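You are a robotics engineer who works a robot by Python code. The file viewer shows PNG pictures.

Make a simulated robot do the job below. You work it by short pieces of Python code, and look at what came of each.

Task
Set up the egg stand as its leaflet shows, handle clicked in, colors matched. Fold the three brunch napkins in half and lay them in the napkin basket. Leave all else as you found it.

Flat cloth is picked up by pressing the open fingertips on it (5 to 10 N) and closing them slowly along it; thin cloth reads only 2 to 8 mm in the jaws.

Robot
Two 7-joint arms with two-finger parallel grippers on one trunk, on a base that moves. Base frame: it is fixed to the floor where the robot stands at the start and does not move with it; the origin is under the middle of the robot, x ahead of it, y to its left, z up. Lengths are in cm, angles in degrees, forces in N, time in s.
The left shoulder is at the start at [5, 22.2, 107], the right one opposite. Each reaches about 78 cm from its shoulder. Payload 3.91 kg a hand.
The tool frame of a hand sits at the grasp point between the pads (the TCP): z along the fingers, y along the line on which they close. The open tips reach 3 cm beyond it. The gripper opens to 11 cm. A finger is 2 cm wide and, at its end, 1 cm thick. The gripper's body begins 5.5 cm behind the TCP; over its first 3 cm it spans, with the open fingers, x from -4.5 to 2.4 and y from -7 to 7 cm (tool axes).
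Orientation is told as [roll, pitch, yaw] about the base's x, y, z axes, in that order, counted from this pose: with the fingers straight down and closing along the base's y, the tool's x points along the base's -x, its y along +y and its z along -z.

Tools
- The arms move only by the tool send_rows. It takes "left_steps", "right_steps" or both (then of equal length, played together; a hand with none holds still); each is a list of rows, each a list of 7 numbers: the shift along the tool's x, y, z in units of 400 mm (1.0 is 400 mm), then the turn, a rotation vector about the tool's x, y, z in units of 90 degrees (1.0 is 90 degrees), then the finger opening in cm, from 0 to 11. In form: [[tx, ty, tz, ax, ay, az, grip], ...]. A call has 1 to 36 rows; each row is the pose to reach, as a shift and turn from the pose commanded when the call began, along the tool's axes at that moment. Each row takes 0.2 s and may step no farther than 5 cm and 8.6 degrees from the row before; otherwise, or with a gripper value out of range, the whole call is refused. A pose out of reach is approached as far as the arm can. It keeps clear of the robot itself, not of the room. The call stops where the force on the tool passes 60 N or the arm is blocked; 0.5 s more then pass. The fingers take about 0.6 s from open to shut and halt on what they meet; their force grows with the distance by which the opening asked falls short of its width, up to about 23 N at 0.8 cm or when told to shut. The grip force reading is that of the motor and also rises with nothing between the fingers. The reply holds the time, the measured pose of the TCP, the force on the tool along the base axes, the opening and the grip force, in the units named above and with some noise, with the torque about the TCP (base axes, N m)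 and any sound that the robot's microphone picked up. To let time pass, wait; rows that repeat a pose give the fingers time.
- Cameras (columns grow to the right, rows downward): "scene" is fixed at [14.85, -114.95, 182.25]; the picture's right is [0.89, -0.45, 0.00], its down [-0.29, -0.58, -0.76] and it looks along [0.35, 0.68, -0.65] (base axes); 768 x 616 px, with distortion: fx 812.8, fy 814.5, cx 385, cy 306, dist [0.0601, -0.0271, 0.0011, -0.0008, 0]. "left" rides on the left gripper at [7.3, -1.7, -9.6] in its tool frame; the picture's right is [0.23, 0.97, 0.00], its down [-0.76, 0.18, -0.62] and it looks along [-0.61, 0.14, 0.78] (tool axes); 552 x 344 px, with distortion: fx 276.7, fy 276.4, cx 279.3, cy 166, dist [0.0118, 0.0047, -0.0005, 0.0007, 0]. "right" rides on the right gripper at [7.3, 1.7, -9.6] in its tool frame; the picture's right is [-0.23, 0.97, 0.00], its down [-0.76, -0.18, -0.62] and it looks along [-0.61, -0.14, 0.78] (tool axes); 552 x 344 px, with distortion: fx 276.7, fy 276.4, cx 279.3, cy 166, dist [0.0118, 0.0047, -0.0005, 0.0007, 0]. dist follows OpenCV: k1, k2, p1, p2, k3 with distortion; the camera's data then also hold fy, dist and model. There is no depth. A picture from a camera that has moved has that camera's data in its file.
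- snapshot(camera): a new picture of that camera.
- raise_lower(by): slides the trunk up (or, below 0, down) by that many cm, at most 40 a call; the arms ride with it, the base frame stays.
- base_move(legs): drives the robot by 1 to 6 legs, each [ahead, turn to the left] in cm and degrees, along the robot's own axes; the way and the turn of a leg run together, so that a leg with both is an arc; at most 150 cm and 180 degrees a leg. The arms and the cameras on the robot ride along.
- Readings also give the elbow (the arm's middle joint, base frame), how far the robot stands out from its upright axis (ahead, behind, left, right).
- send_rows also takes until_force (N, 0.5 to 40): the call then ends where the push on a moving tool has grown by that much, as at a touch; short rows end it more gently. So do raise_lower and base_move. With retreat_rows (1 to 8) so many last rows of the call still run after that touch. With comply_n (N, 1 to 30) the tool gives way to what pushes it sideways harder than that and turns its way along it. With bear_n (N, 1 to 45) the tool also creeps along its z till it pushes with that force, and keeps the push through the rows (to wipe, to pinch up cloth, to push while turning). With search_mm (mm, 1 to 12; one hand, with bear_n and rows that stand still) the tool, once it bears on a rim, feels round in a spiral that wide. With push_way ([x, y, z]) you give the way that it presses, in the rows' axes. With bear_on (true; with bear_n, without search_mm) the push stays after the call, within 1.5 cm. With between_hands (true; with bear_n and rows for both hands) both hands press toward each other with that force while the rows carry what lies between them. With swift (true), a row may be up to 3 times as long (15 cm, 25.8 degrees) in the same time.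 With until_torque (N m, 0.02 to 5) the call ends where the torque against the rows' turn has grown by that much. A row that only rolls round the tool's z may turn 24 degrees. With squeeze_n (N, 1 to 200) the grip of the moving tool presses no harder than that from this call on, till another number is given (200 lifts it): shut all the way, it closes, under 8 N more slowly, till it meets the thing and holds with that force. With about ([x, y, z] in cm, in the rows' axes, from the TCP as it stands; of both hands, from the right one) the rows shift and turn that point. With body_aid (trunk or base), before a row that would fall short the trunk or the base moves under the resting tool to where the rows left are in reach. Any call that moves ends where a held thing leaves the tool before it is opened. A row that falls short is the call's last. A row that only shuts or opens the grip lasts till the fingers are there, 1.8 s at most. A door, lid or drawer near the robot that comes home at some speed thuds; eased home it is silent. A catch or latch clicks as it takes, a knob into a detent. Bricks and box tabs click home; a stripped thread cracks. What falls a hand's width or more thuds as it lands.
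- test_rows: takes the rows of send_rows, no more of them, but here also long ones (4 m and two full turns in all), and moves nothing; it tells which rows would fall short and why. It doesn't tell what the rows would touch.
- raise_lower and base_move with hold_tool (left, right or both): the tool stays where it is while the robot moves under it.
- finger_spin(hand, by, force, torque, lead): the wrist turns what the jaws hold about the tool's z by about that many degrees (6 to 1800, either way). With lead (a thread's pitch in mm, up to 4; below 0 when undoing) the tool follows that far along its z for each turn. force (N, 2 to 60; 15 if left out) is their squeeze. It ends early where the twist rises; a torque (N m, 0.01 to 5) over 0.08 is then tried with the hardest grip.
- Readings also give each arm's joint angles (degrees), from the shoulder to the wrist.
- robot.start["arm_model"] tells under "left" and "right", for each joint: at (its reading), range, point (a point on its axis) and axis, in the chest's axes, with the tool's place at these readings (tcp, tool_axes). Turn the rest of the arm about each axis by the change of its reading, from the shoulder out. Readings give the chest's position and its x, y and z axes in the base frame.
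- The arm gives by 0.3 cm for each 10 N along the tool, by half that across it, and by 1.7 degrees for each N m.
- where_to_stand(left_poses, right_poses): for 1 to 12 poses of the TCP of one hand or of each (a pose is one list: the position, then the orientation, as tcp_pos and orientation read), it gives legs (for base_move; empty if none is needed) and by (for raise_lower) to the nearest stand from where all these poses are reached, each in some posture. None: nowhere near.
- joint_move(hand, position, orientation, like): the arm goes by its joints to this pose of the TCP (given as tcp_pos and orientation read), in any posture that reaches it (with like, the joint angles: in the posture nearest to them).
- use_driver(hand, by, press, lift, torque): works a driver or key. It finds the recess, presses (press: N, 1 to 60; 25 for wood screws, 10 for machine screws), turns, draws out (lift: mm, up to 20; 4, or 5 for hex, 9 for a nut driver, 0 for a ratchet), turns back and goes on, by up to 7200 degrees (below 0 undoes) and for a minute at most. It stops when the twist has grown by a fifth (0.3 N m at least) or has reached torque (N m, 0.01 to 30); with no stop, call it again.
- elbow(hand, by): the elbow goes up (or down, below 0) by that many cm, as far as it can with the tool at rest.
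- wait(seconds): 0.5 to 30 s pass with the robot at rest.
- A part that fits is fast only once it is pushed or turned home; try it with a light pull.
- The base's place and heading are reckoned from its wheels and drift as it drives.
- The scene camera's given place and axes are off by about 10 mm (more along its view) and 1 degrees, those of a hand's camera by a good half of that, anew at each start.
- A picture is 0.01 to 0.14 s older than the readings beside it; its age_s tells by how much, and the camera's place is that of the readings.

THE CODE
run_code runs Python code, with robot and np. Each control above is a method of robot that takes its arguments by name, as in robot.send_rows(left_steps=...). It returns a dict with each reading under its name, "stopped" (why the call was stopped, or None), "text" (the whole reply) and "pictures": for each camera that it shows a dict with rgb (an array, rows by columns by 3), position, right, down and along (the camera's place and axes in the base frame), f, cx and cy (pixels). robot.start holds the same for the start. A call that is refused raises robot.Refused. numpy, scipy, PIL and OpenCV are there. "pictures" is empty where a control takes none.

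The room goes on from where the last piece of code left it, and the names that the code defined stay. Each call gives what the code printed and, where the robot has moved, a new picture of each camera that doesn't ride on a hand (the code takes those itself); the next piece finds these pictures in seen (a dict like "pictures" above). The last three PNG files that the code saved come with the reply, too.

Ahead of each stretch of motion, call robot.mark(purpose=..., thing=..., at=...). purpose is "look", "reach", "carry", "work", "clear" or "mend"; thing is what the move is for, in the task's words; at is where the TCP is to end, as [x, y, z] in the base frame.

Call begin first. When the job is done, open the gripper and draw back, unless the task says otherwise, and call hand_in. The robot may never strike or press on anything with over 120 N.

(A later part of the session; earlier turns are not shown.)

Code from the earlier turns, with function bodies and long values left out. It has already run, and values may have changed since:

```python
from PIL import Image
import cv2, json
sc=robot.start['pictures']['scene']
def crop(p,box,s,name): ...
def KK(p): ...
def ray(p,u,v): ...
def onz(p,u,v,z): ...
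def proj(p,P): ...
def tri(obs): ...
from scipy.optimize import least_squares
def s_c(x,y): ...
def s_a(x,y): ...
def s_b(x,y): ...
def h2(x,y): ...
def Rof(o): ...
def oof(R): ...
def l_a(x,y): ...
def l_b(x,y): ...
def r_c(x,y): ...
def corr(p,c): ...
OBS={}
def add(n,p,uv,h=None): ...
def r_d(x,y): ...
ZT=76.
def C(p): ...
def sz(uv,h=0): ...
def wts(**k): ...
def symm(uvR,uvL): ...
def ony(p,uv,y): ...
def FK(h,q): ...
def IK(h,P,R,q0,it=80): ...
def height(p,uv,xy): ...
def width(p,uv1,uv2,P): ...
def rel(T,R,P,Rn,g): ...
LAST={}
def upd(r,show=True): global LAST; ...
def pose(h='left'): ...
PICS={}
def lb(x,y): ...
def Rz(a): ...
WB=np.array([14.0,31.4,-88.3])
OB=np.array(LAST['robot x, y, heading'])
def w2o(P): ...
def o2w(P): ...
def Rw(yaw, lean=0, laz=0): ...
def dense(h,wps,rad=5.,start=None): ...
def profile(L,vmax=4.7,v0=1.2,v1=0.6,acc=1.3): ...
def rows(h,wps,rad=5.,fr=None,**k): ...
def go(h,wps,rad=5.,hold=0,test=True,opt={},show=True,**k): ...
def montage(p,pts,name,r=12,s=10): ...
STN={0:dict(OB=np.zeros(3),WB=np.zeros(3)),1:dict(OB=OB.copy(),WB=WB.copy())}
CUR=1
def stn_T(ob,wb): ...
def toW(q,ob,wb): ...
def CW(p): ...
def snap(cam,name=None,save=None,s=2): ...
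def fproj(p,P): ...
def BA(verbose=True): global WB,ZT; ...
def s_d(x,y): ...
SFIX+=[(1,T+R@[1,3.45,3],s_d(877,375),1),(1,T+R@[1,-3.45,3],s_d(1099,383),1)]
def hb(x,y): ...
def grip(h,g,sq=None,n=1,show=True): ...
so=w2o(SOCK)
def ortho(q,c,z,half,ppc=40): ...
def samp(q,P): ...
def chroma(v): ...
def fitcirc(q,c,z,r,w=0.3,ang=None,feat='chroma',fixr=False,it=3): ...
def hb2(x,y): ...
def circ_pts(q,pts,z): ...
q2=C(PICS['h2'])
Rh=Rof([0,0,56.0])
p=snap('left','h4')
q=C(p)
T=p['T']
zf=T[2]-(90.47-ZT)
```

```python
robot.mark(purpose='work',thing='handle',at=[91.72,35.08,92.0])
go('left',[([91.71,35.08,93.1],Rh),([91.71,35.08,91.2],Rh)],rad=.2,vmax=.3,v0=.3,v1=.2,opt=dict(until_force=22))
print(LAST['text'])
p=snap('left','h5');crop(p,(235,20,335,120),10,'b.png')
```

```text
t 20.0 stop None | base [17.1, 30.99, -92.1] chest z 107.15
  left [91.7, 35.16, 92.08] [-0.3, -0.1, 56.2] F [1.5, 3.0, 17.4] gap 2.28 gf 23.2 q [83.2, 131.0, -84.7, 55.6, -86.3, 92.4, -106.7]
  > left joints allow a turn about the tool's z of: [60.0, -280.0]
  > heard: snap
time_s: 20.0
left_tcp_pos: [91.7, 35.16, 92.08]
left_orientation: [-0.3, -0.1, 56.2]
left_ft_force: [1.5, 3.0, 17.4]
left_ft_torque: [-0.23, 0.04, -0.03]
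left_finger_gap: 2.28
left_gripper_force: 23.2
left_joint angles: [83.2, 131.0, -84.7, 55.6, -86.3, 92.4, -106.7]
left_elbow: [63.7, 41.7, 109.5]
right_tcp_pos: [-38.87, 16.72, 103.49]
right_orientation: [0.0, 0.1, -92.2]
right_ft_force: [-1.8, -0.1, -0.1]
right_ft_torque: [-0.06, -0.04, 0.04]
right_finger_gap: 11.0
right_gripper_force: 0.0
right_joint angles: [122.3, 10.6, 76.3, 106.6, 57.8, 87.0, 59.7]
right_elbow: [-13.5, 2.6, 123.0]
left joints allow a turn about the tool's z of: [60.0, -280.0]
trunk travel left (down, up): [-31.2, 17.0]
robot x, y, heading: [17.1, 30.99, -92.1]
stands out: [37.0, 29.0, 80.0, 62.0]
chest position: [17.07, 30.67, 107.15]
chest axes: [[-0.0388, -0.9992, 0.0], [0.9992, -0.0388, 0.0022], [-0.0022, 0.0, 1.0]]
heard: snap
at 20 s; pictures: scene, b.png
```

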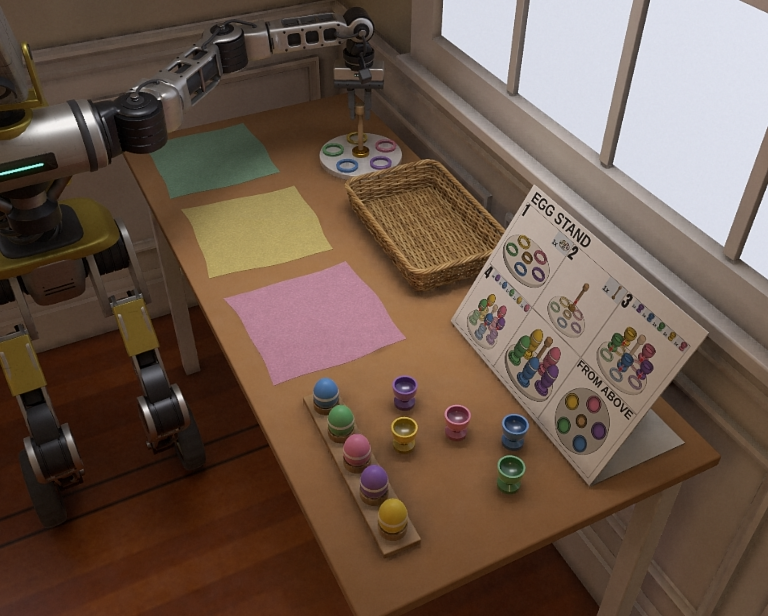

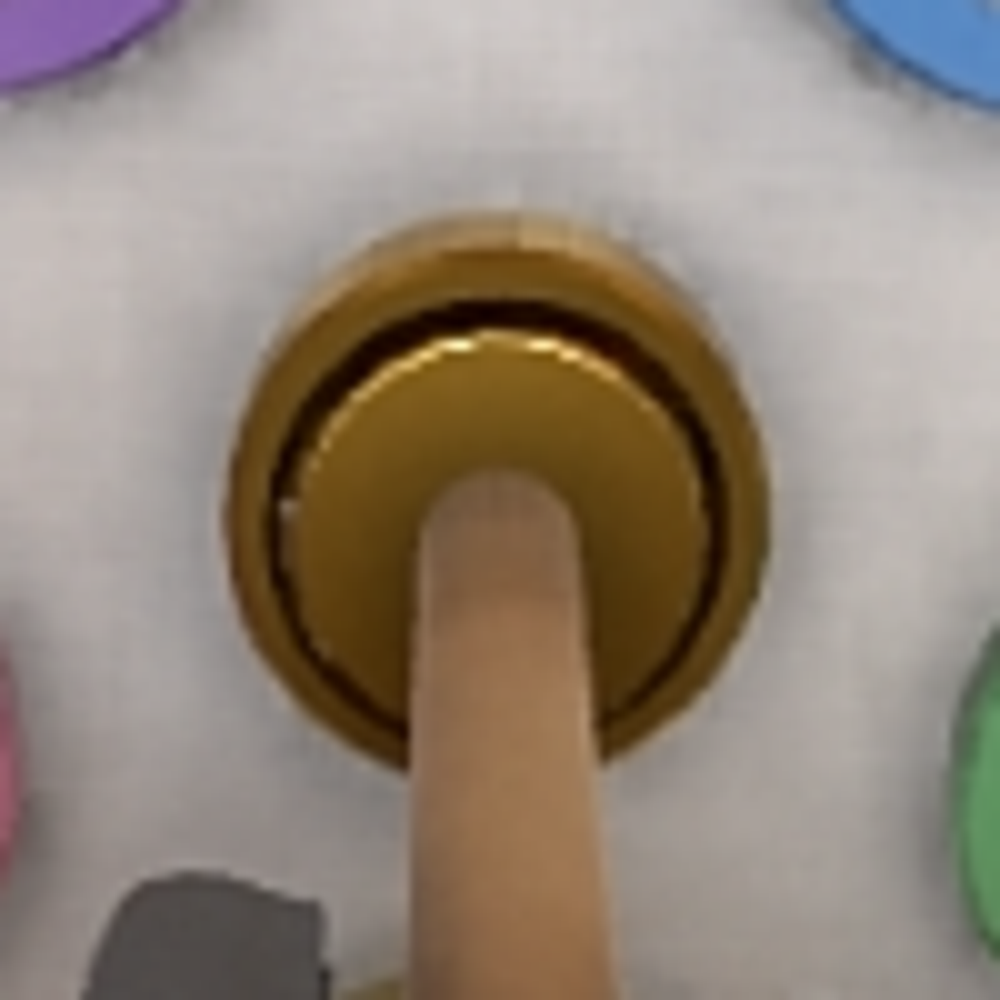

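```python
def dz_rows(ds,g): return [[0,0,-d/40,0,0,0,g] for d in ds]
upd(robot.send_rows(left_steps=dz_rows([.4,.8,1.1,1.3],0),until_force=8))
p=snap('left','h6');crop(p,(235,20,335,120),10,'b.png')
a=PICS['h5']['rgb'].astype(float);b=p['rgb'].astype(float)
for nm in('h5','h6'):
    q=C(PICS[nm]);print(nm,PICS[nm]['T'],fitcirc(q,[91.74,35.27],ZT+1.6,10,w=.4,ang=np.r_[np.arange(-55,25,2),np.arange(120,200,2)]))
```

```text
t 21.5 stop stopped in row 4 (left hand): the force on the tool changed by as much as was asked; the commanded pose now lies on the row's line, as far along as the tool got | base [17.1, 30.98, -92.1] chest z 107.14
  left [91.78, 35.11, 92.08] [0.1, 0.0, 56.2] F [0.1, 1.0, -3.9] gap 2.28 gf 23.1 q [82.5, 131.0, -84.6, 55.6, -85.9, 92.7, -106.6]
  > left joints allow a turn about the tool's z of: [60.0, -280.0]
  > stopped in row 4 (left hand): the force on the tool changed by as much as was asked; the commanded pose now lies on the row's line, as far along as the tool got
h5 [91.7  35.16 92.08] (array([91.72, 35.27,  9.99]), 68, 80)
h6 [91.78 35.11 92.08] (array([91.75, 35.21,  9.99]), 68, 80)
at 22 s; pictures: scene, b.png
```

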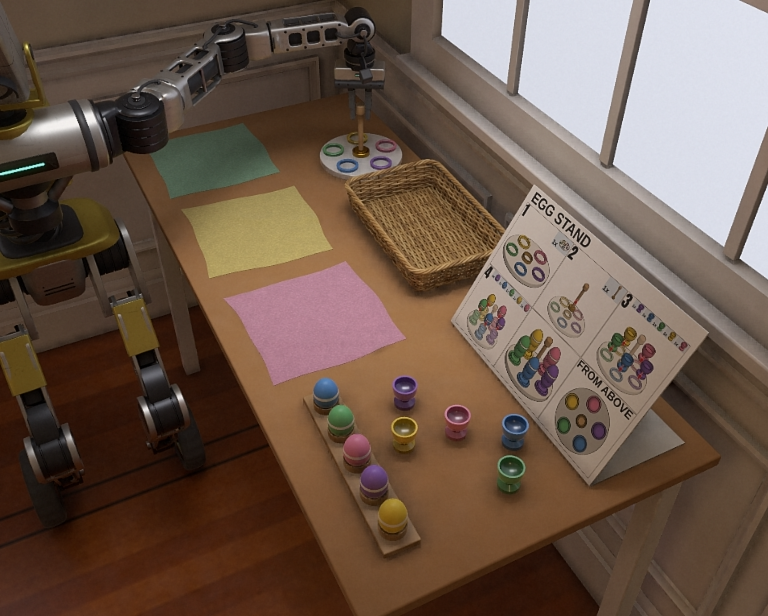

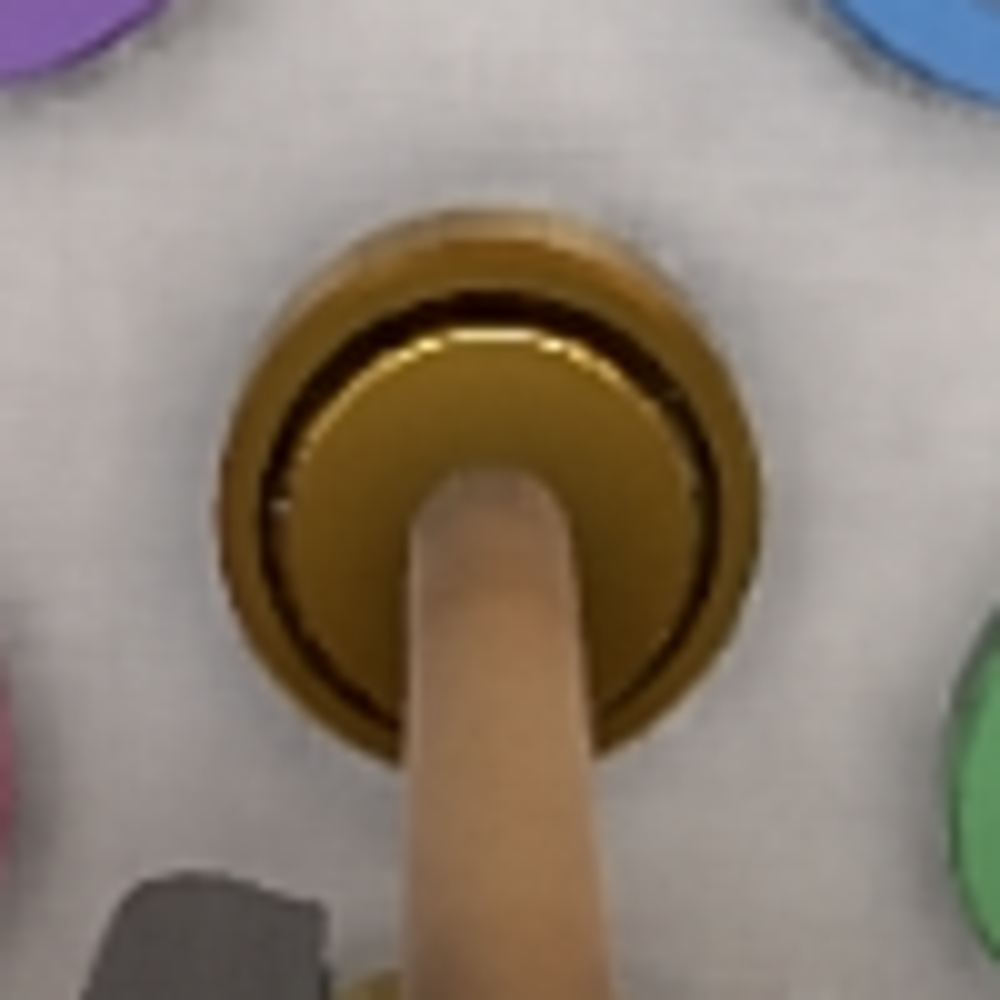

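```python
print('leaf top',ony(C(sc),(533,184),-19.4),ony(C(sc),(708,335),-61.4))
print('leg',onz(C(sc),655/3.5,150+788/3.5,0),onz(C(sc),702/3.5,150+770/3.5,0))
p=PICS['h6'];q=CW(p)
dc=fitcirc(q,o2w([91.74,35.25,0]),ZT+1.6,10,w=.4,ang=np.r_[np.arange(-55,25,2),np.arange(120,200,2)])[0];print(dc)
Image.fromarray(ortho(q,dc,ZT+2.1,11,50)).save('a.png')
RING={}
for n,az in dict(P=1,Y=73,G=145,B=217,V=289).items():
    c0=dc[:2]+6.95*np.array([np.cos(np.radians(az)),np.sin(np.radians(az))])
    f=fitcirc(q,c0,ZT+2.1,2.62,w=.3,fixr=True);d=f[0][:2]-dc[:2];print(n,f,np.hypot(*d),np.degrees(np.arctan2(d[1],d[0])))
CUP={n:sz(uv,4.6) for n,uv in dict(V=s_a(575,128),Y=s_a(573,337),P=s_a(838,277),B=s_a(1127,322),G=s_a(1107,533)).items()}
EGG={n:sz(uv,4.2) for n,uv in dict(B=s_a(181,165),G=s_a(255,303),P=s_a(336,450),V=s_a(422,608),Y=s_a(516,780)).items()}
print(CUP,EGG)
```

```text
leaf top [ 92.91 -19.4  104.45] [ 93.63 -61.4  103.79]
leg [39.95 66.2   0.  ] [44.26 66.48  0.  ]
[88.03 40.88  9.99]
P (array([94.88, 40.99,  2.62]), 60, 90) 6.850319157323666 0.8813395053450983
Y (array([89.9 , 47.64,  2.62]), 8, 90) 7.009379434784056 74.5469794056558
G (array([82.49, 44.89,  2.62]), 68, 90) 6.843038602280348 144.1853755411113
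B (array([82.55, 36.86,  2.62]), 35, 90) 6.8058671515775435 -143.7349932093693
V (array([90.23, 34.44,  2.62]), 34, 90) 6.806552295775103 -71.17336351288142
{'V': array([ 60.59, -33.63,  82.28]), 'Y': array([ 56.33, -41.57,  82.28]), 'P': array([ 65.19, -43.18,  82.28]), 'B': array([ 72.55, -48.9 ,  82.28]), 'G': array([ 67.37, -55.58,  82.28])} {'B': array([ 48.2 , -28.92,  81.88]), 'G': array([ 47.95, -35.45,  81.88]), 'P': array([ 47.76, -41.98,  81.88]), 'V': array([ 47.55, -48.5 ,  81.88]), 'Y': array([ 47.35, -55.08,  81.88])}
at 22 s; pictures: a.png
```

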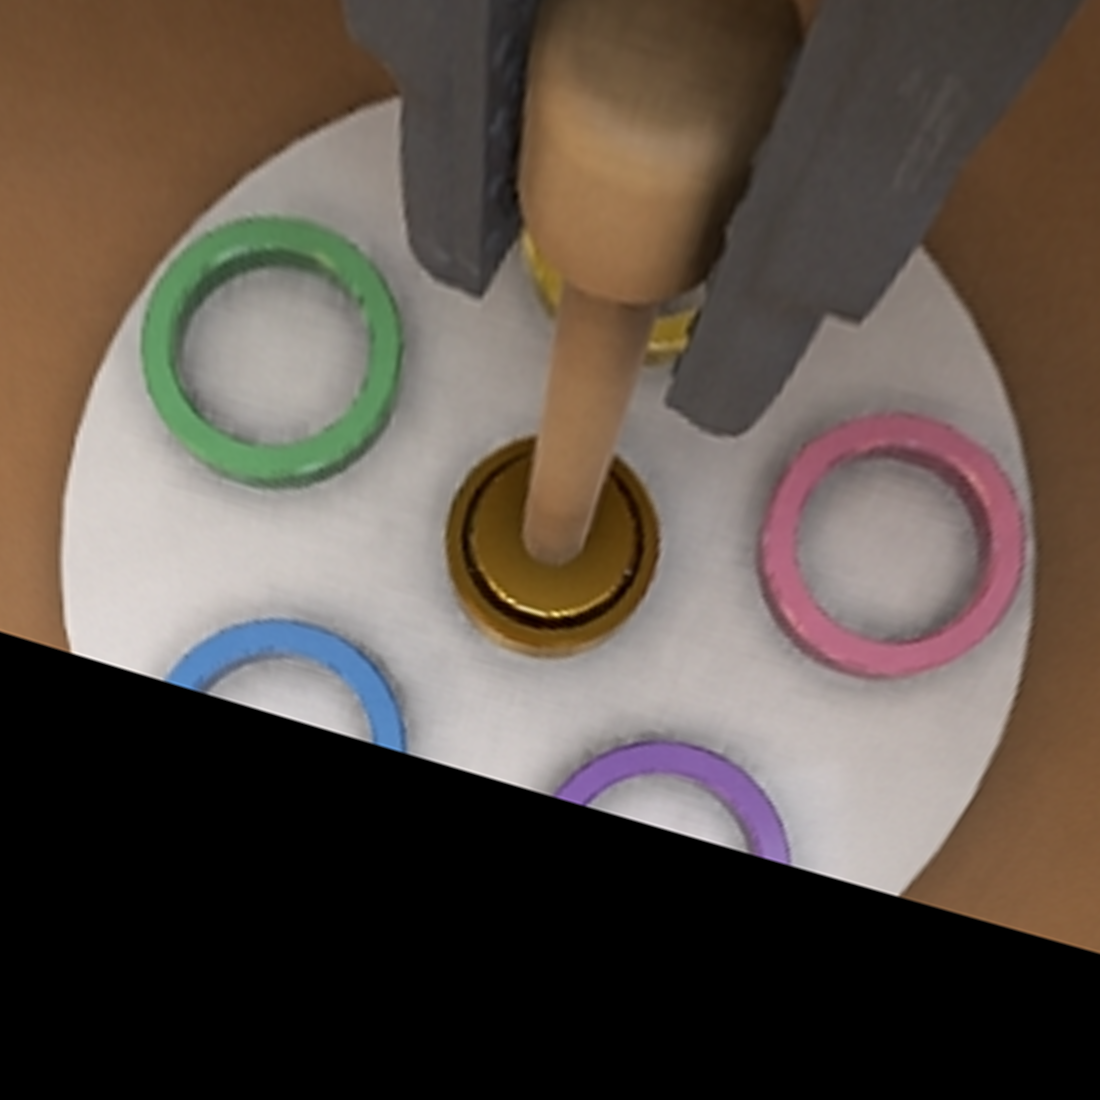

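```python
SC=np.array([88.03,40.88,ZT])
RING={n:SC+6.8*np.array([np.cos(np.radians(az+.4)),np.sin(np.radians(az+.4)),0]) for n,az in dict(P=0,Y=72,G=144,B=216,V=288).items()}
def fut(P,yaw,WBf):
    P=np.array(P,float);Q=Rz(WB[2]-WBf[2])@(P-[WBf[0],WBf[1],0])+[WB[0],WB[1],0]
    return w2o(Q),Rw(yaw+WB[2]-WBf[2])
def drive(legs):
    global WB,OB,CUR
    r=upd(robot.base_move(legs=legs));ob=np.array(r['robot x, y, heading'])
    w=o2w([ob[0],ob[1],0]);wb=np.array([w[0],w[1],WB[2]+ob[2]-OB[2]])
    CUR+=1;STN[CUR]=dict(OB=ob,WB=wb);WB=wb;OB=ob;print('WB guess',WB)
def wheels(s,name='w.png'):
    pts=[np.array([WB[0],WB[1],0])+Rz(WB[2])@[4,y,1] for y in (18.4,-18.4)]
    return [proj(C(sc),P)[0] for P in pts]
WBf=np.array([17.3,-2,-90])
Ph,Rhv=fut([*CUP['G'][:2],ZT+14],60,WBf)
T,R=pose()
wp=[(T+[0,0,7],R,5.0),(w2o([72,16,98]),Rw(60),6),(Ph,Rhv,6.5)]
print(o2w(Ph),robot.test_rows(left_steps=rows('left',wp,rad=6))['text'])
robot.mark(purpose='clear',thing='handle',at=list(T+[0,0,7]))
grip('left',4.6,show=False)
robot.mark(purpose='reach',thing='green egg cup',at=list(w2o([*CUP['G'][:2],ZT+6])))
go('left',wp,rad=6)
drive([[16.7,9],[16.7,-11]])
p=snap('left','cG0','l.png')
```

```text
[ 65.87 -20.46  91.68] every row is in reach
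t 26.3 stop None | base [17.1, 30.98, -92.1] chest z 107.11
  left [65.03, -24.39, 91.5] [-0.1, 0.0, 57.8] F [0.5, 0.5, -1.7] gap 6.58 gf 0.1 q [81.0, 49.7, -58.9, 45.2, -111.8, 102.6, -38.6]
  > left joints allow a turn about the tool's z of: [130.0, -210.0]
t 29.0 stop None | base [18.2, -1.48, -94.2] chest z 107.11
  left [64.4, -57.92, 91.51] [-0.2, -0.2, 56.1] F [0.6, 0.2, -0.3] gap 6.58 gf 0.1 q [80.9, 49.9, -58.9, 45.6, -111.7, 102.7, -38.3]
WB guess [ 17.36  -1.06 -90.02]
at 29 s; pictures: scene, l.png
```

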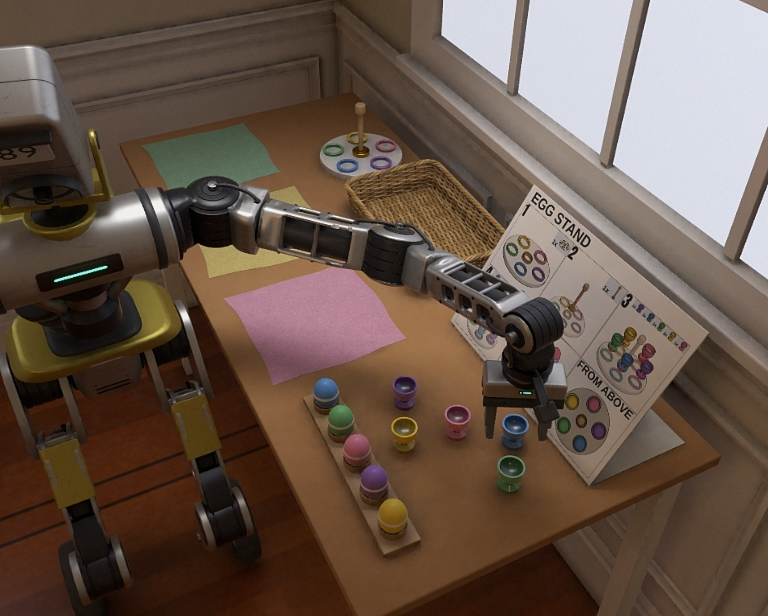

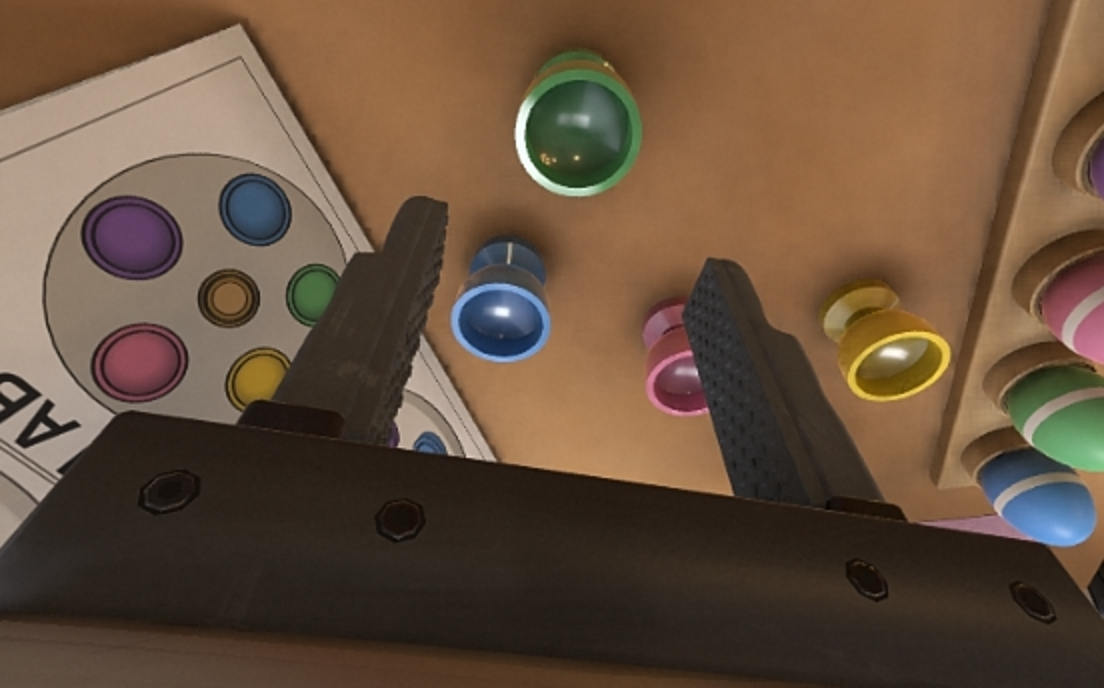

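```python
p=PICS['cG0'];q=C(p)
RH=4.6
est={}
for n,uv in dict(G=h2(579,132),B=h2(501,320),Y=h2(899,365),P=h2(688,381)).items():
    f=fitcirc(q,onz(q,*uv,ZT+RH),ZT+RH,2.1,w=.18,feat='rgb',ang=np.arange(-40,160,3));est[n]=f[0];print(n,f,o2w([*f[0][:2],0]),CUP[n])
Image.fromarray(ortho(q,est['G']+[0,6,0],ZT+RH,14,40)).save('a.png')
crop(seen['scene'],(440,390,620,510),7,'b.png')
crop(p,(90,0,340,190),5,'c.png')
```

```text
G (array([ 63.65, -59.08,   2.04]), 32, 67) [ 66.89 -55.2    0.  ] [ 67.37 -55.58  82.28]
B (array([ 69.31, -52.77,   2.06]), 37, 67) [ 72.07 -48.49   0.  ] [ 72.55 -48.9   82.28]
Y (array([ 53.6 , -44.26,   2.07]), 35, 67) [ 55.79 -41.15   0.  ] [ 56.33 -41.57  82.28]
P (array([ 62.88, -46.26,   1.84]), 38, 67) [ 65.19 -42.47   0.  ] [ 65.19 -43.18  82.28]
at 29 s; pictures: a.png, b.png, c.png
```

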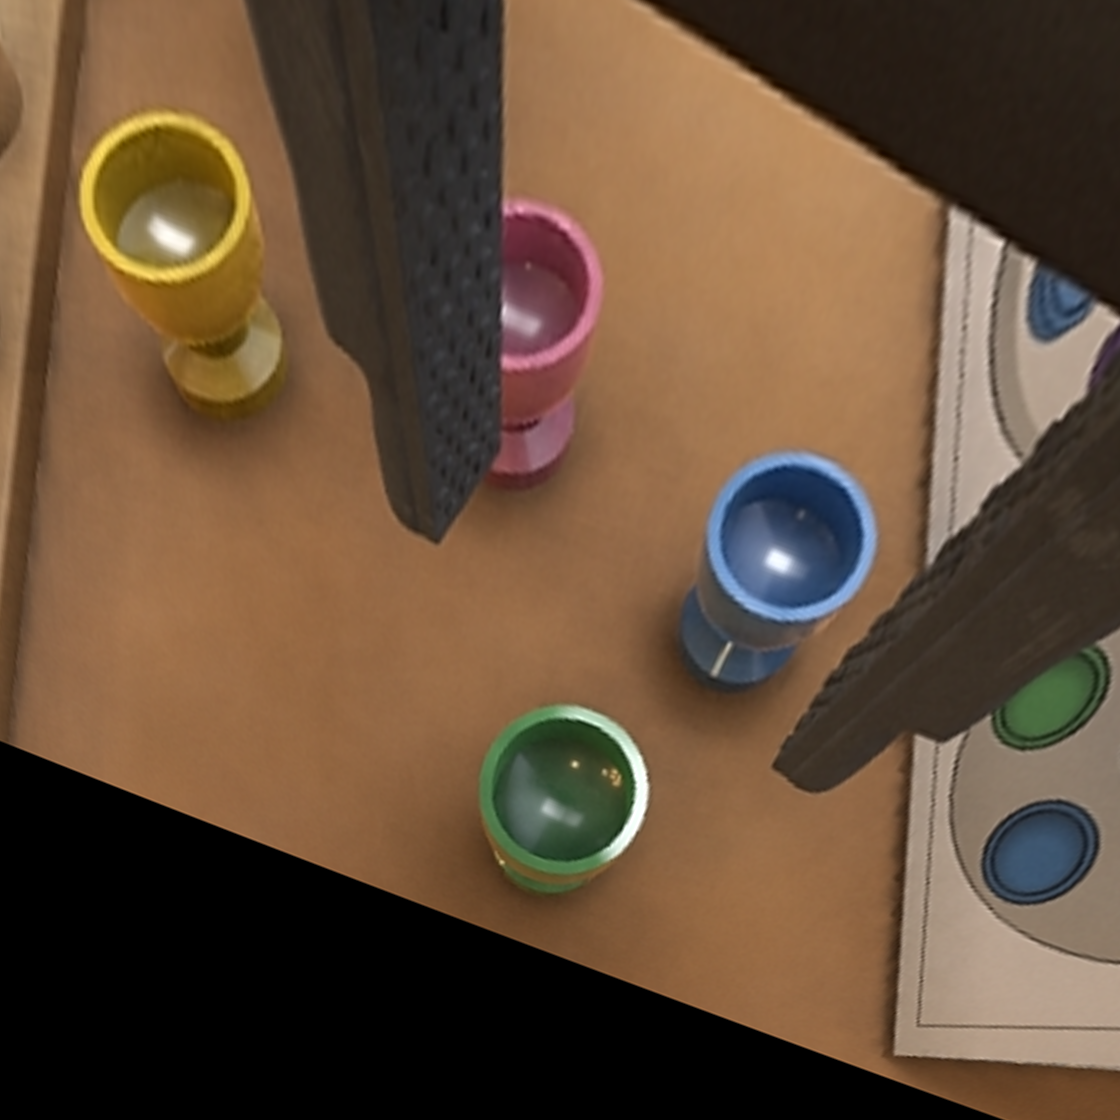

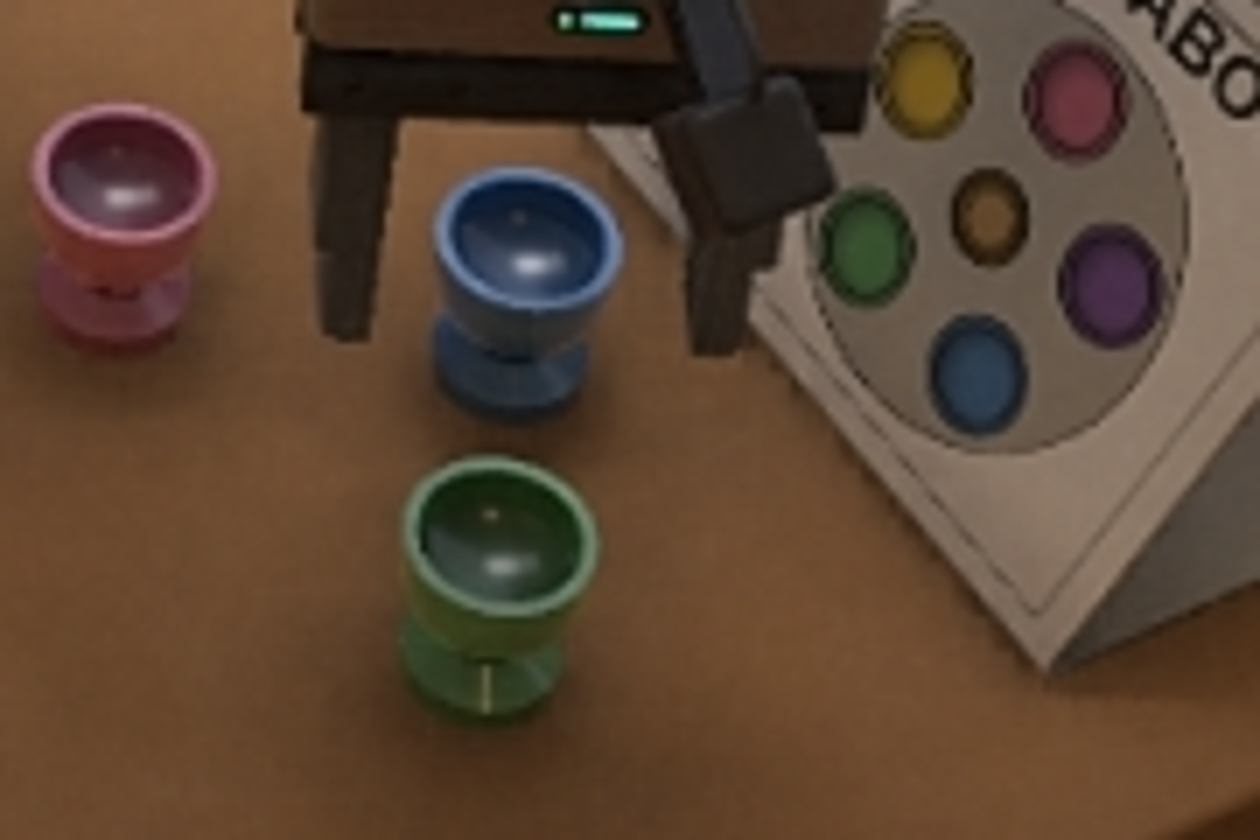

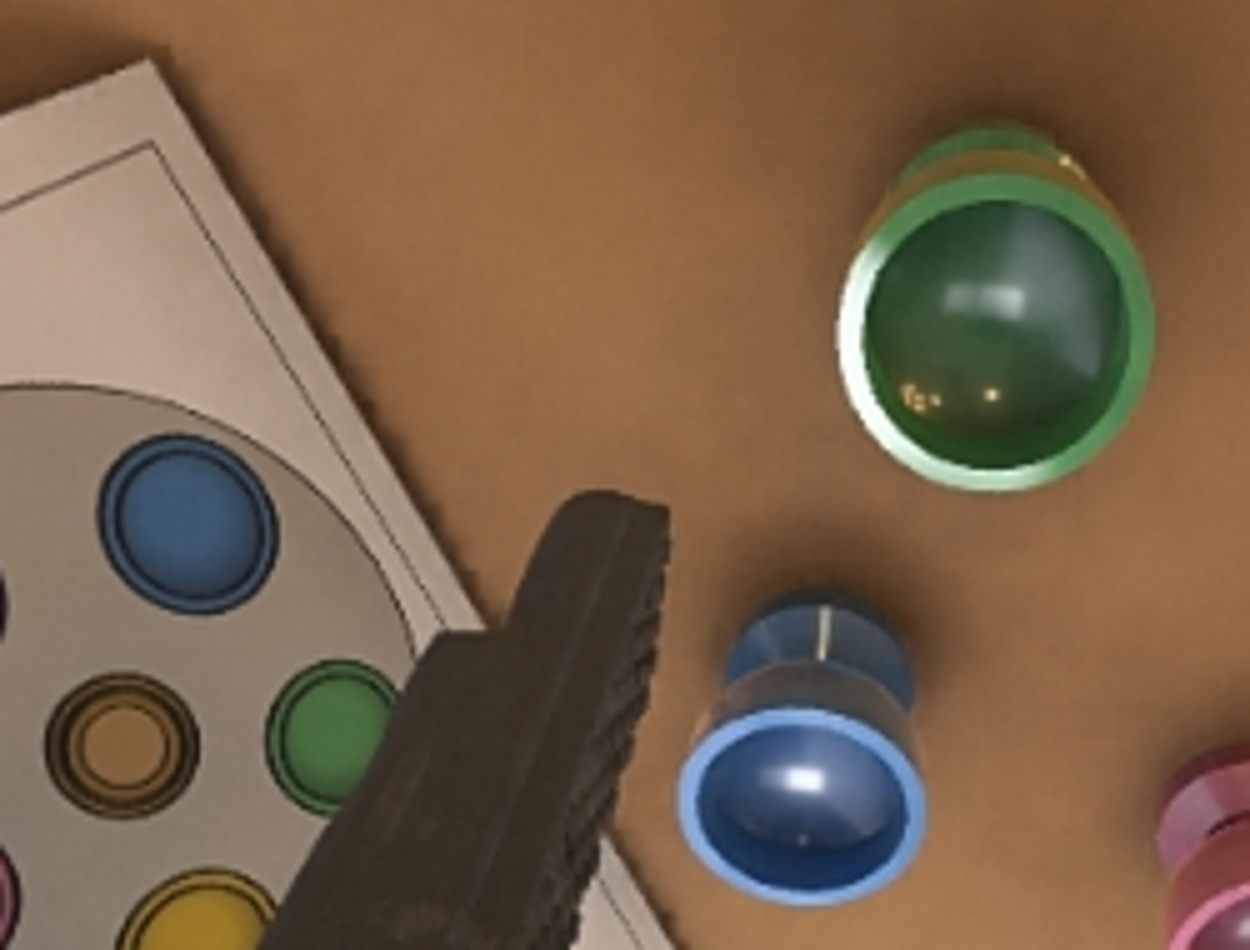

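```python
def s_e(x,y): return (440+x/7-.5,390+y/7-.5)
def l_e(x,y): return (90+x/5-.5,y/5-.5)
c0=est['G'][:2]+[0,6]
def fromortho(x,y): return fproj(q,np.array([c0[0]+x/40-14,c0[1]-(y/40-14),ZT+RH]))
add('cG',sc,s_e(501,538));add('cG',p,fromortho(564,789))
add('cB',sc,s_e(528,240));add('cB',p,fromortho(792,536))
add('cY',sc,s_a(573,336));add('cY',p,fromortho(166,197))
add('lfi',sc,s_e(1038,615));add('lfi',p,l_e(152,141))
add('lfb',sc,s_e(978,375));add('lfb',p,l_e(188,524))
add('lfc',sc,s_e(990,217));add('lfc',p,l_e(122,745))
add('lfv',sc,s_e(1110,286));add('lfv',p,h2(132,237))
T,R=p['T'],p['R']
SFIX+=[(CUR,T+R@[1,3.29+.45,3],s_e(346,341),1),(CUR,T+R@[1,-3.29-.45,3],s_e(716,356),1)]
# same points in the two views of the handle pick, for the hand camera's own fit
add('p4',PICS['h1'],h2(382,132));add('y4',PICS['h1'],h2(960,501))
PT=BA();print({k:PT[k]-[0,0,ZT] for k in('cG','cB','cY','lfi')})
q=C(p)
for RH in (4.6,4.8,5.0):
    print(RH,onz(q,*OBS['cY'][1][1:],ZT+RH),onz(q,*OBS['cB'][1][1:],ZT+RH),onz(q,*OBS['cG'][1][1:],ZT+RH))
RH=4.6
print('footY',circ_pts(q,[fromortho(*x) for x in[(178,390),(200,411),(232,419),(262,410),(283,385)]],ZT))
print('footB',circ_pts(q,[fromortho(*x) for x in[(683,655),(700,679),(733,691),(765,685),(790,664)]],ZT))
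```

```text
res bNL left 1 [ 0.38 -1.05]
   fix left [ 2.31 -0.47]
   fix left [1.5  1.05]
   fix left [-0.85  1.79]
   fix right [-0.25  1.56]
   fix left [-2.02  1.01]
   sfix [ 1.49 -0.02]
{'scene': array([ 0.15, -0.59, -0.48, -1.36,  0.14, -0.38]), 'left': array([-0.47, -0.17,  0.21,  0.11,  0.25,  0.03]), 'right': array([-0.08, -0.36, -0.87,  0.18,  0.35, -0.05])} 77.71015819222212 15.640909304709366 [ 17.56  -1.85 -89.86]
{'cG': array([ 67.33, -55.55,   4.48]), 'cB': array([ 72.57, -48.77,   4.46]), 'cY': array([ 56.28, -41.57,   4.6 ]), 'lfi': array([ 78.52, -60.63,   1.16])}
4.6 [ 53.81 -44.02  82.31] [ 69.46 -52.51  82.31] [ 63.75 -58.83  82.31]
4.8 [ 53.9  -44.24  82.51] [ 69.38 -52.64  82.51] [ 63.74 -58.89  82.51]
5.0 [ 53.99 -44.47  82.71] [ 69.3  -52.78  82.71] [ 63.72 -58.96  82.71]
footY (array([ 53.74, -43.86,   1.86]), np.float64(0.014188203523823884))
footB (array([ 69.62, -52.3 ,   1.91]), np.float64(0.026940668834441572))
at 29 s; pictures: none, as the robot has not moved
```

```python
RH=4.5
def pick(c,z,Rt,op,sq,zmid=4.0):
    go('left',[([c[0],c[1],z+zmid],Rt,op),([c[0],c[1],z],Rt,op-.5)],rad=2,vmax=3.2,show=False)
    print('at',LAST['left_tcp_pos'],'wanted',np.round([c[0],c[1],z],2))
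    grip('left',0,sq=sq)
c=onz(q,*OBS['cG'][1][1:],ZT+RH)
pick(c,ZT+6.0,Rof([0,0,56.1]),6.2,10)
p=snap('left','cG1','l.png')
```

```text
at [63.78, -58.93, 85.38] wanted [ 63.76 -58.79  83.71]
t 33.5 stop None | base [18.03, -1.41, -93.9] chest z 107.11
  left [63.76, -58.87, 83.73] [0.1, 0.0, 56.2] F [-0.2, 0.1, -0.7] gap 0.0 gf 0.1 q [73.3, 47.2, -59.6, 41.6, -110.8, 93.1, -39.0]
  > left joints allow a turn about the tool's z of: [130.0, -210.0]
at 34 s; pictures: scene, l.png
```

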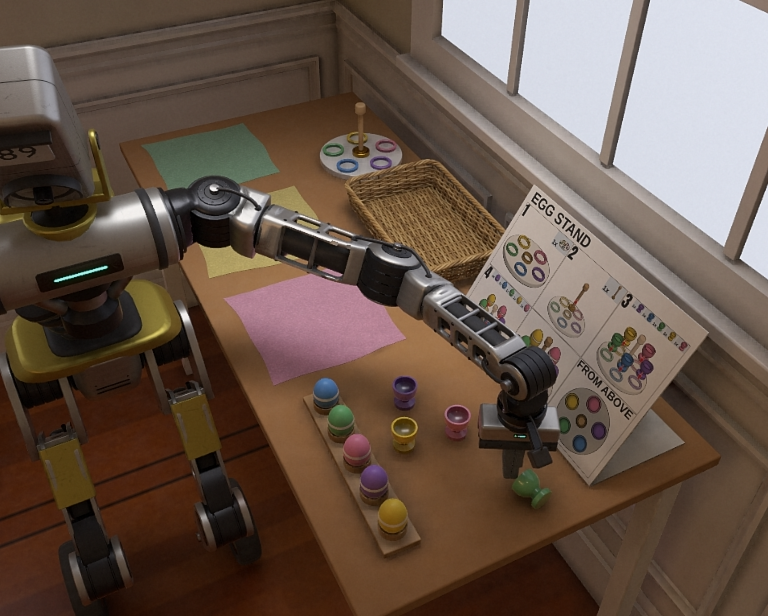

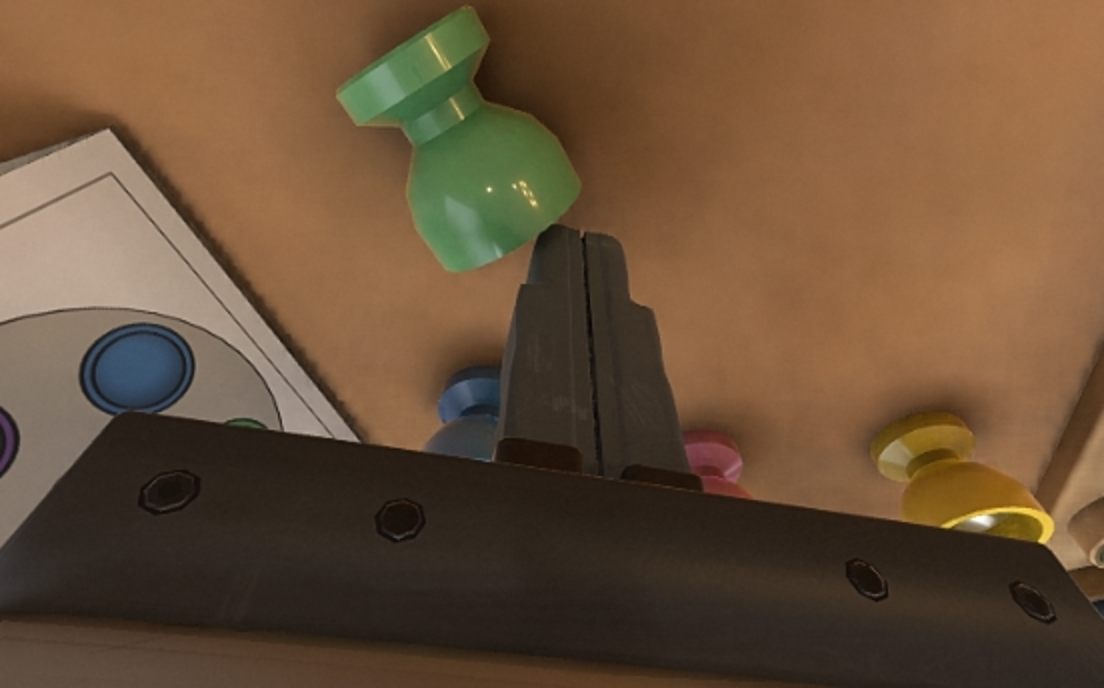

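```python
print(LAST['text'])
p0=PICS['cG0'];p1=PICS['cG1'];print(p0['age_s'],p1['age_s'])
for nm,pp,uv,uv2 in (('before',p0,l_e(152,141),l_e(188,524)),('after',p1,h2(111,173),h2(137,369))):
    print(nm,onz(C(pp),*uv,PT['lfi'][2]),onz(C(pp),*uv2,PT['lfb'][2]),pp['T'],pp['position'])
print(circ_pts(C(p1),[h2(*x) for x in[(872,447),(885,427),(915,413),(945,410),(968,422)]],ZT))
s=snap('scene','s2');crop(s,(440,390,620,530),7,'b.png')
p2=snap('left','cG2');print(np.abs(p2['rgb'].astype(float)-p1['rgb']).mean())
Image.fromarray(ortho(C(p2),p2['T'],ZT+2,10,50)).save('a.png')
print(rows('left',[([63.76,-58.79,87.7],Rof([0,0,56.1]),6.2)]))
```

```text
time_s: 33.5
left_tcp_pos: [63.76, -58.87, 83.73]
left_orientation: [0.1, 0.0, 56.2]
left_ft_force: [-0.2, 0.1, -0.7]
left_mean force: [2.27, 4.05, 14.85]
left_ft_torque: [0.0, 0.08, -0.01]
left_finger_gap: 0.0
left_gripper_force: 0.1
left_joint angles: [73.3, 47.2, -59.6, 41.6, -110.8, 93.1, -39.0]
left_elbow: [59.3, -30.4, 101.9]
right_tcp_pos: [-38.04, -13.75, 103.67]
right_orientation: [-0.1, 0.1, -94.0]
right_ft_force: [-0.8, 1.3, 2.1]
right_mean force: [-0.41, 0.59, 1.51]
right_ft_torque: [-0.24, 0.05, -0.05]
right_finger_gap: 11.0
right_gripper_force: 0.1
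right_joint angles: [122.3, 10.6, 76.2, 106.6, 57.7, 87.2, 59.7]
right_elbow: [-13.2, -28.6, 123.0]
left joints allow a turn about the tool's z of: [130.0, -210.0]
trunk travel left (down, up): [-31.3, 16.9]
robot x, y, heading: [18.03, -1.41, -93.9]
stands out: [64.0, 29.0, 55.0, 62.0]
chest position: [18.31, -1.58, 107.11]
chest axes: [[-0.0699, -0.9976, 0.0], [0.9976, -0.0699, 0.0], [0.0, 0.0, 1.0]]
0.023 0.039
before [ 74.54 -64.71  78.87] [ 76.23 -60.28  81.46] [ 64.4  -57.92  91.51] [ 61.61 -64.91 101.13]
after [ 74.58 -64.66  78.87] [ 76.2  -60.32  81.46] [ 63.76 -58.87  83.73] [ 61.04 -65.86  93.36]
(array([ 53.66, -43.9 ,   1.87]), np.float64(0.03424910146766713))
1.9412829316930682
[[-0.000321671407461033, 0.0002488671051760849, -0.019209272321924202, 0.00021505370884991644, -1.8766981204242816e-07, 0.00021505370884990327, 1.2000000000000002], [-0.000991820173004827, 0.0007673402409595793, -0.059228589659266605, 0.0006630822689539092, -5.786485871307231e-07, 0.0006630822689538262, 3.700000000000001], [-0.0015011332348181046, 0.0011613798241550302, -0.08964327083564638, 0.0010035839746329437, -8.757924561979264e-07, 0.0010035839746328184, 5.600000000000001], [-0.0016619689385486212, 0.0012858133767430732, -0.09924790699660865, 0.0011111108290579015, -9.696273622192368e-07, 0.0011111108290577725, 6.2]]
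at 34 s; pictures: b.png, a.png
```

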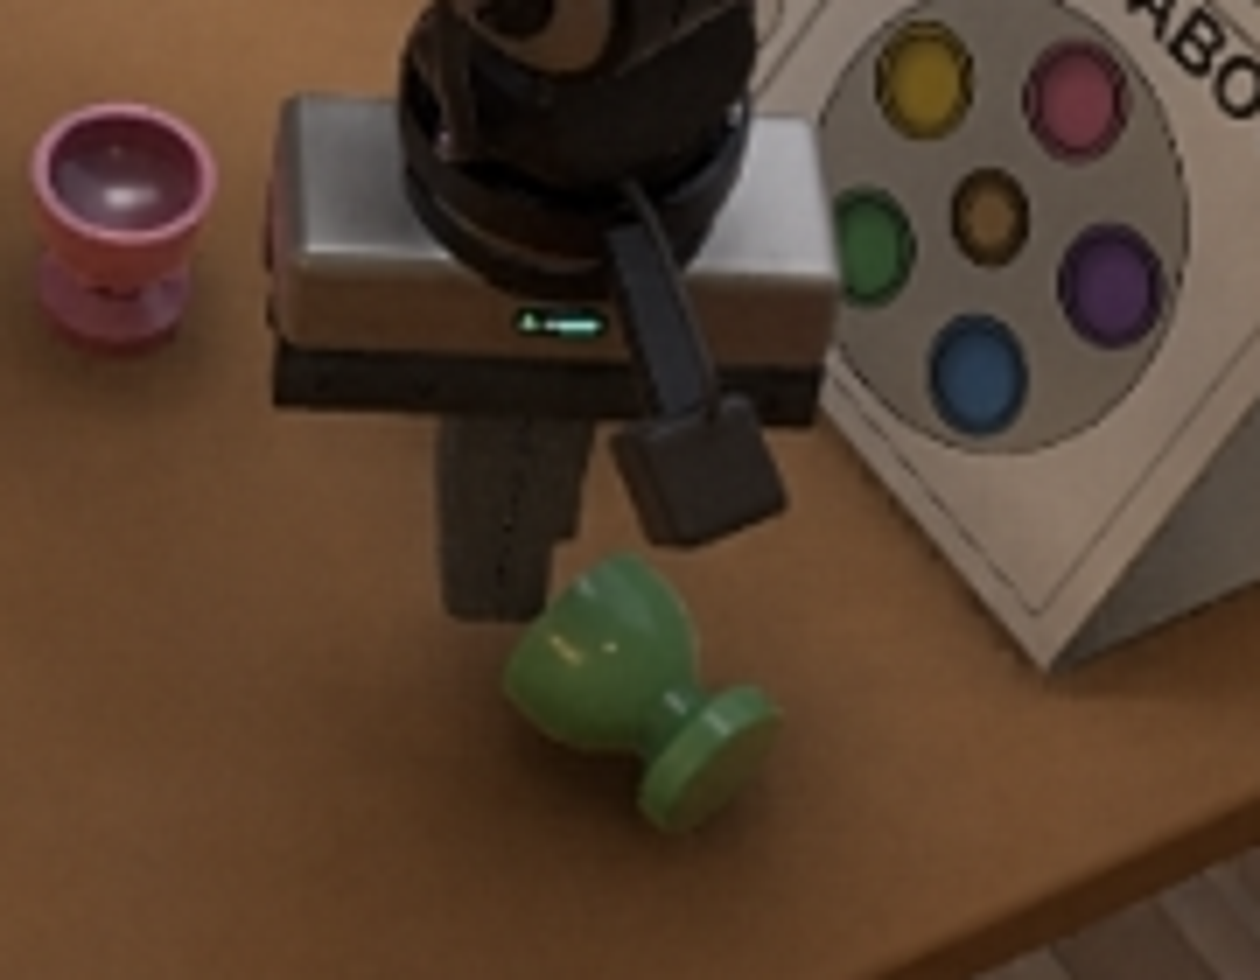

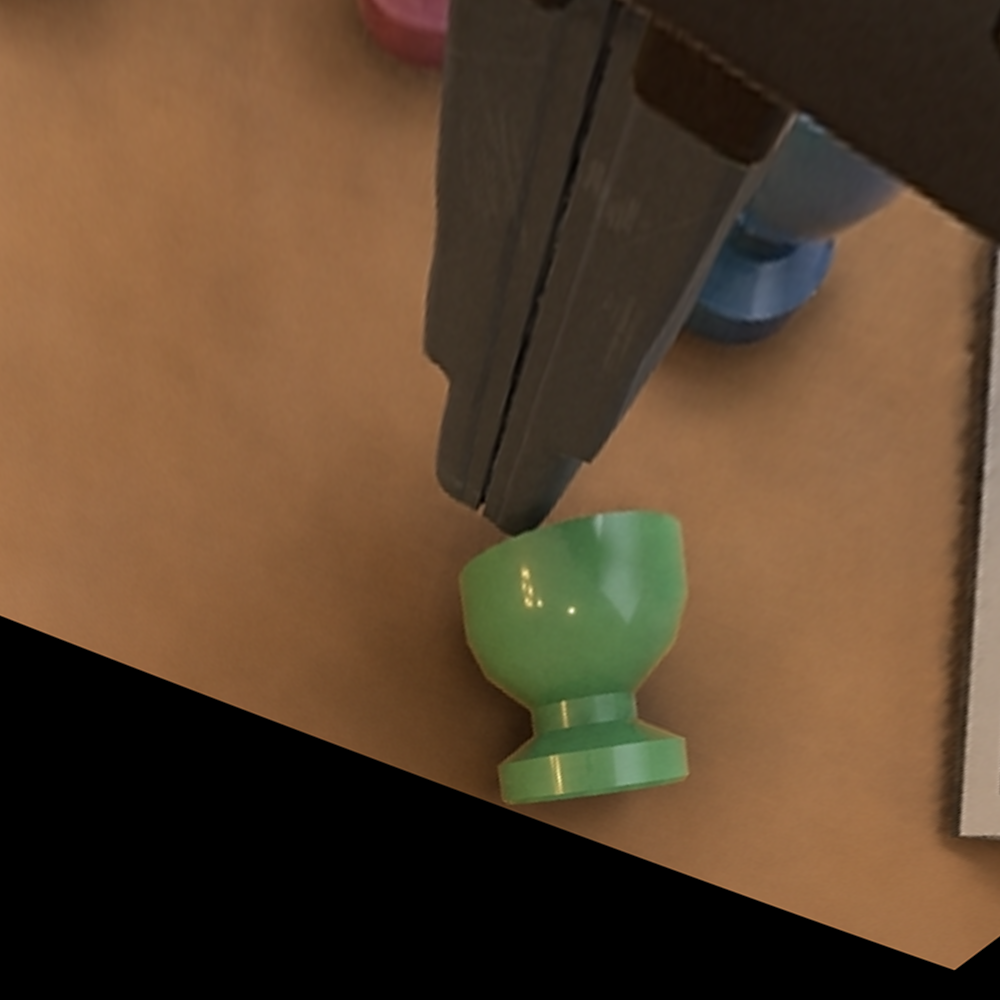

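```python
p2=PICS['cG2'];s2=PICS['s2']
crop(p2,(150,0,330,160),7,'a.png')
def gmask(p,box):
    im=cv2.resize(p['rgb'][box[1]:box[3],box[0]:box[2]],None,fx=4,fy=4,interpolation=cv2.INTER_CUBIC).astype(float)
    m=((im[...,1]-im[...,0])>-6)&(im[...,1]-im[...,2]>8)&(im[...,1]>0.98*im[...,0])
    m=cv2.morphologyEx(m.astype(np.uint8),cv2.MORPH_CLOSE,np.ones((9,9),np.uint8));m=cv2.morphologyEx(m,cv2.MORPH_OPEN,np.ones((7,7),np.uint8))
    cs=max(cv2.findContours(m,cv2.RETR_EXTERNAL,cv2.CHAIN_APPROX_NONE)[0],key=cv2.contourArea)[:,0]
    return (cs+.5)/4-.5+[box[0],box[1]]
def support(pts,D): return (pts@D.T).max(0)
DIRS=np.stack([np.cos(np.radians(np.arange(0,360,10))),np.sin(np.radians(np.arange(0,360,10)))],1)
PROF=[(0,1.85),(0.7,1.85),(2.6,1.55),(3.5,1.98),(4.6,2.1)]
def cup_pts(F,a,prof=None):
    a=a/np.linalg.norm(a);u=np.cross(a,[0.3,0.1,1]);u/=np.linalg.norm(u);v=np.cross(a,u);t=np.radians(np.arange(0,360,6))
    return np.concatenate([F+h*a+r*(np.outer(np.cos(t),u)+np.outer(np.sin(t),v)) for h,r in (prof or PROF)])
def axis(az,el): return np.array([np.cos(np.radians(az))*np.cos(np.radians(el)),np.sin(np.radians(az))*np.cos(np.radians(el)),np.sin(np.radians(el))])
ch=gmask(p2,(150,0,310,150));cs=gmask(s2,(500,462,562,516))
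qh=CW(p2);qs=C(sc)
def rs(x):
    P=cup_pts(x[:3],axis(x[3],x[4]),[(0,x[6]),(0.7,x[6]),(x[5]-1.1,x[7]-.12),(x[5],x[7])])
    return np.r_[support(fproj(qh,P),DIRS)-support(ch,DIRS),2*(support(fproj(qs,P),DIRS)-support(cs,DIRS)),10*(x[6]-1.86),10*(x[7]-2.1)]
o=least_squares(rs,[69.5,-61,ZT+1.9,100,5,4.6,1.85,2.1],loss='soft_l1');print(o.x-[0,0,ZT,0,0,0,0,0],np.abs(o.fun).mean())
P=cup_pts(o.x[:3],axis(*o.x[3:5]),[(0,o.x[6]),(o.x[5],o.x[7])]);print('lowest foot',P[:60,2].min()-ZT,'lowest rim',P[60:,2].min()-ZT)
T,R=pose();corner=o2w(T+R@[1,-1,3]);rc=o.x[:3]+o.x[5]*axis(*o.x[3:5]);print('rim centre',rc,'finger corner',corner,(corner-rc)@axis(*o.x[3:5]))
```

```text
[ 69.58 -61.16   2.02 104.72  10.98   4.47   1.7    1.89] 0.9970799983241866
lowest foot 0.34823880305496857 lowest rim 1.012679380429688
rim centre [ 68.46 -56.92  80.58] finger corner [ 67.7  -56.99  80.73] 0.14841426310680372
at 34 s; pictures: a.png
```

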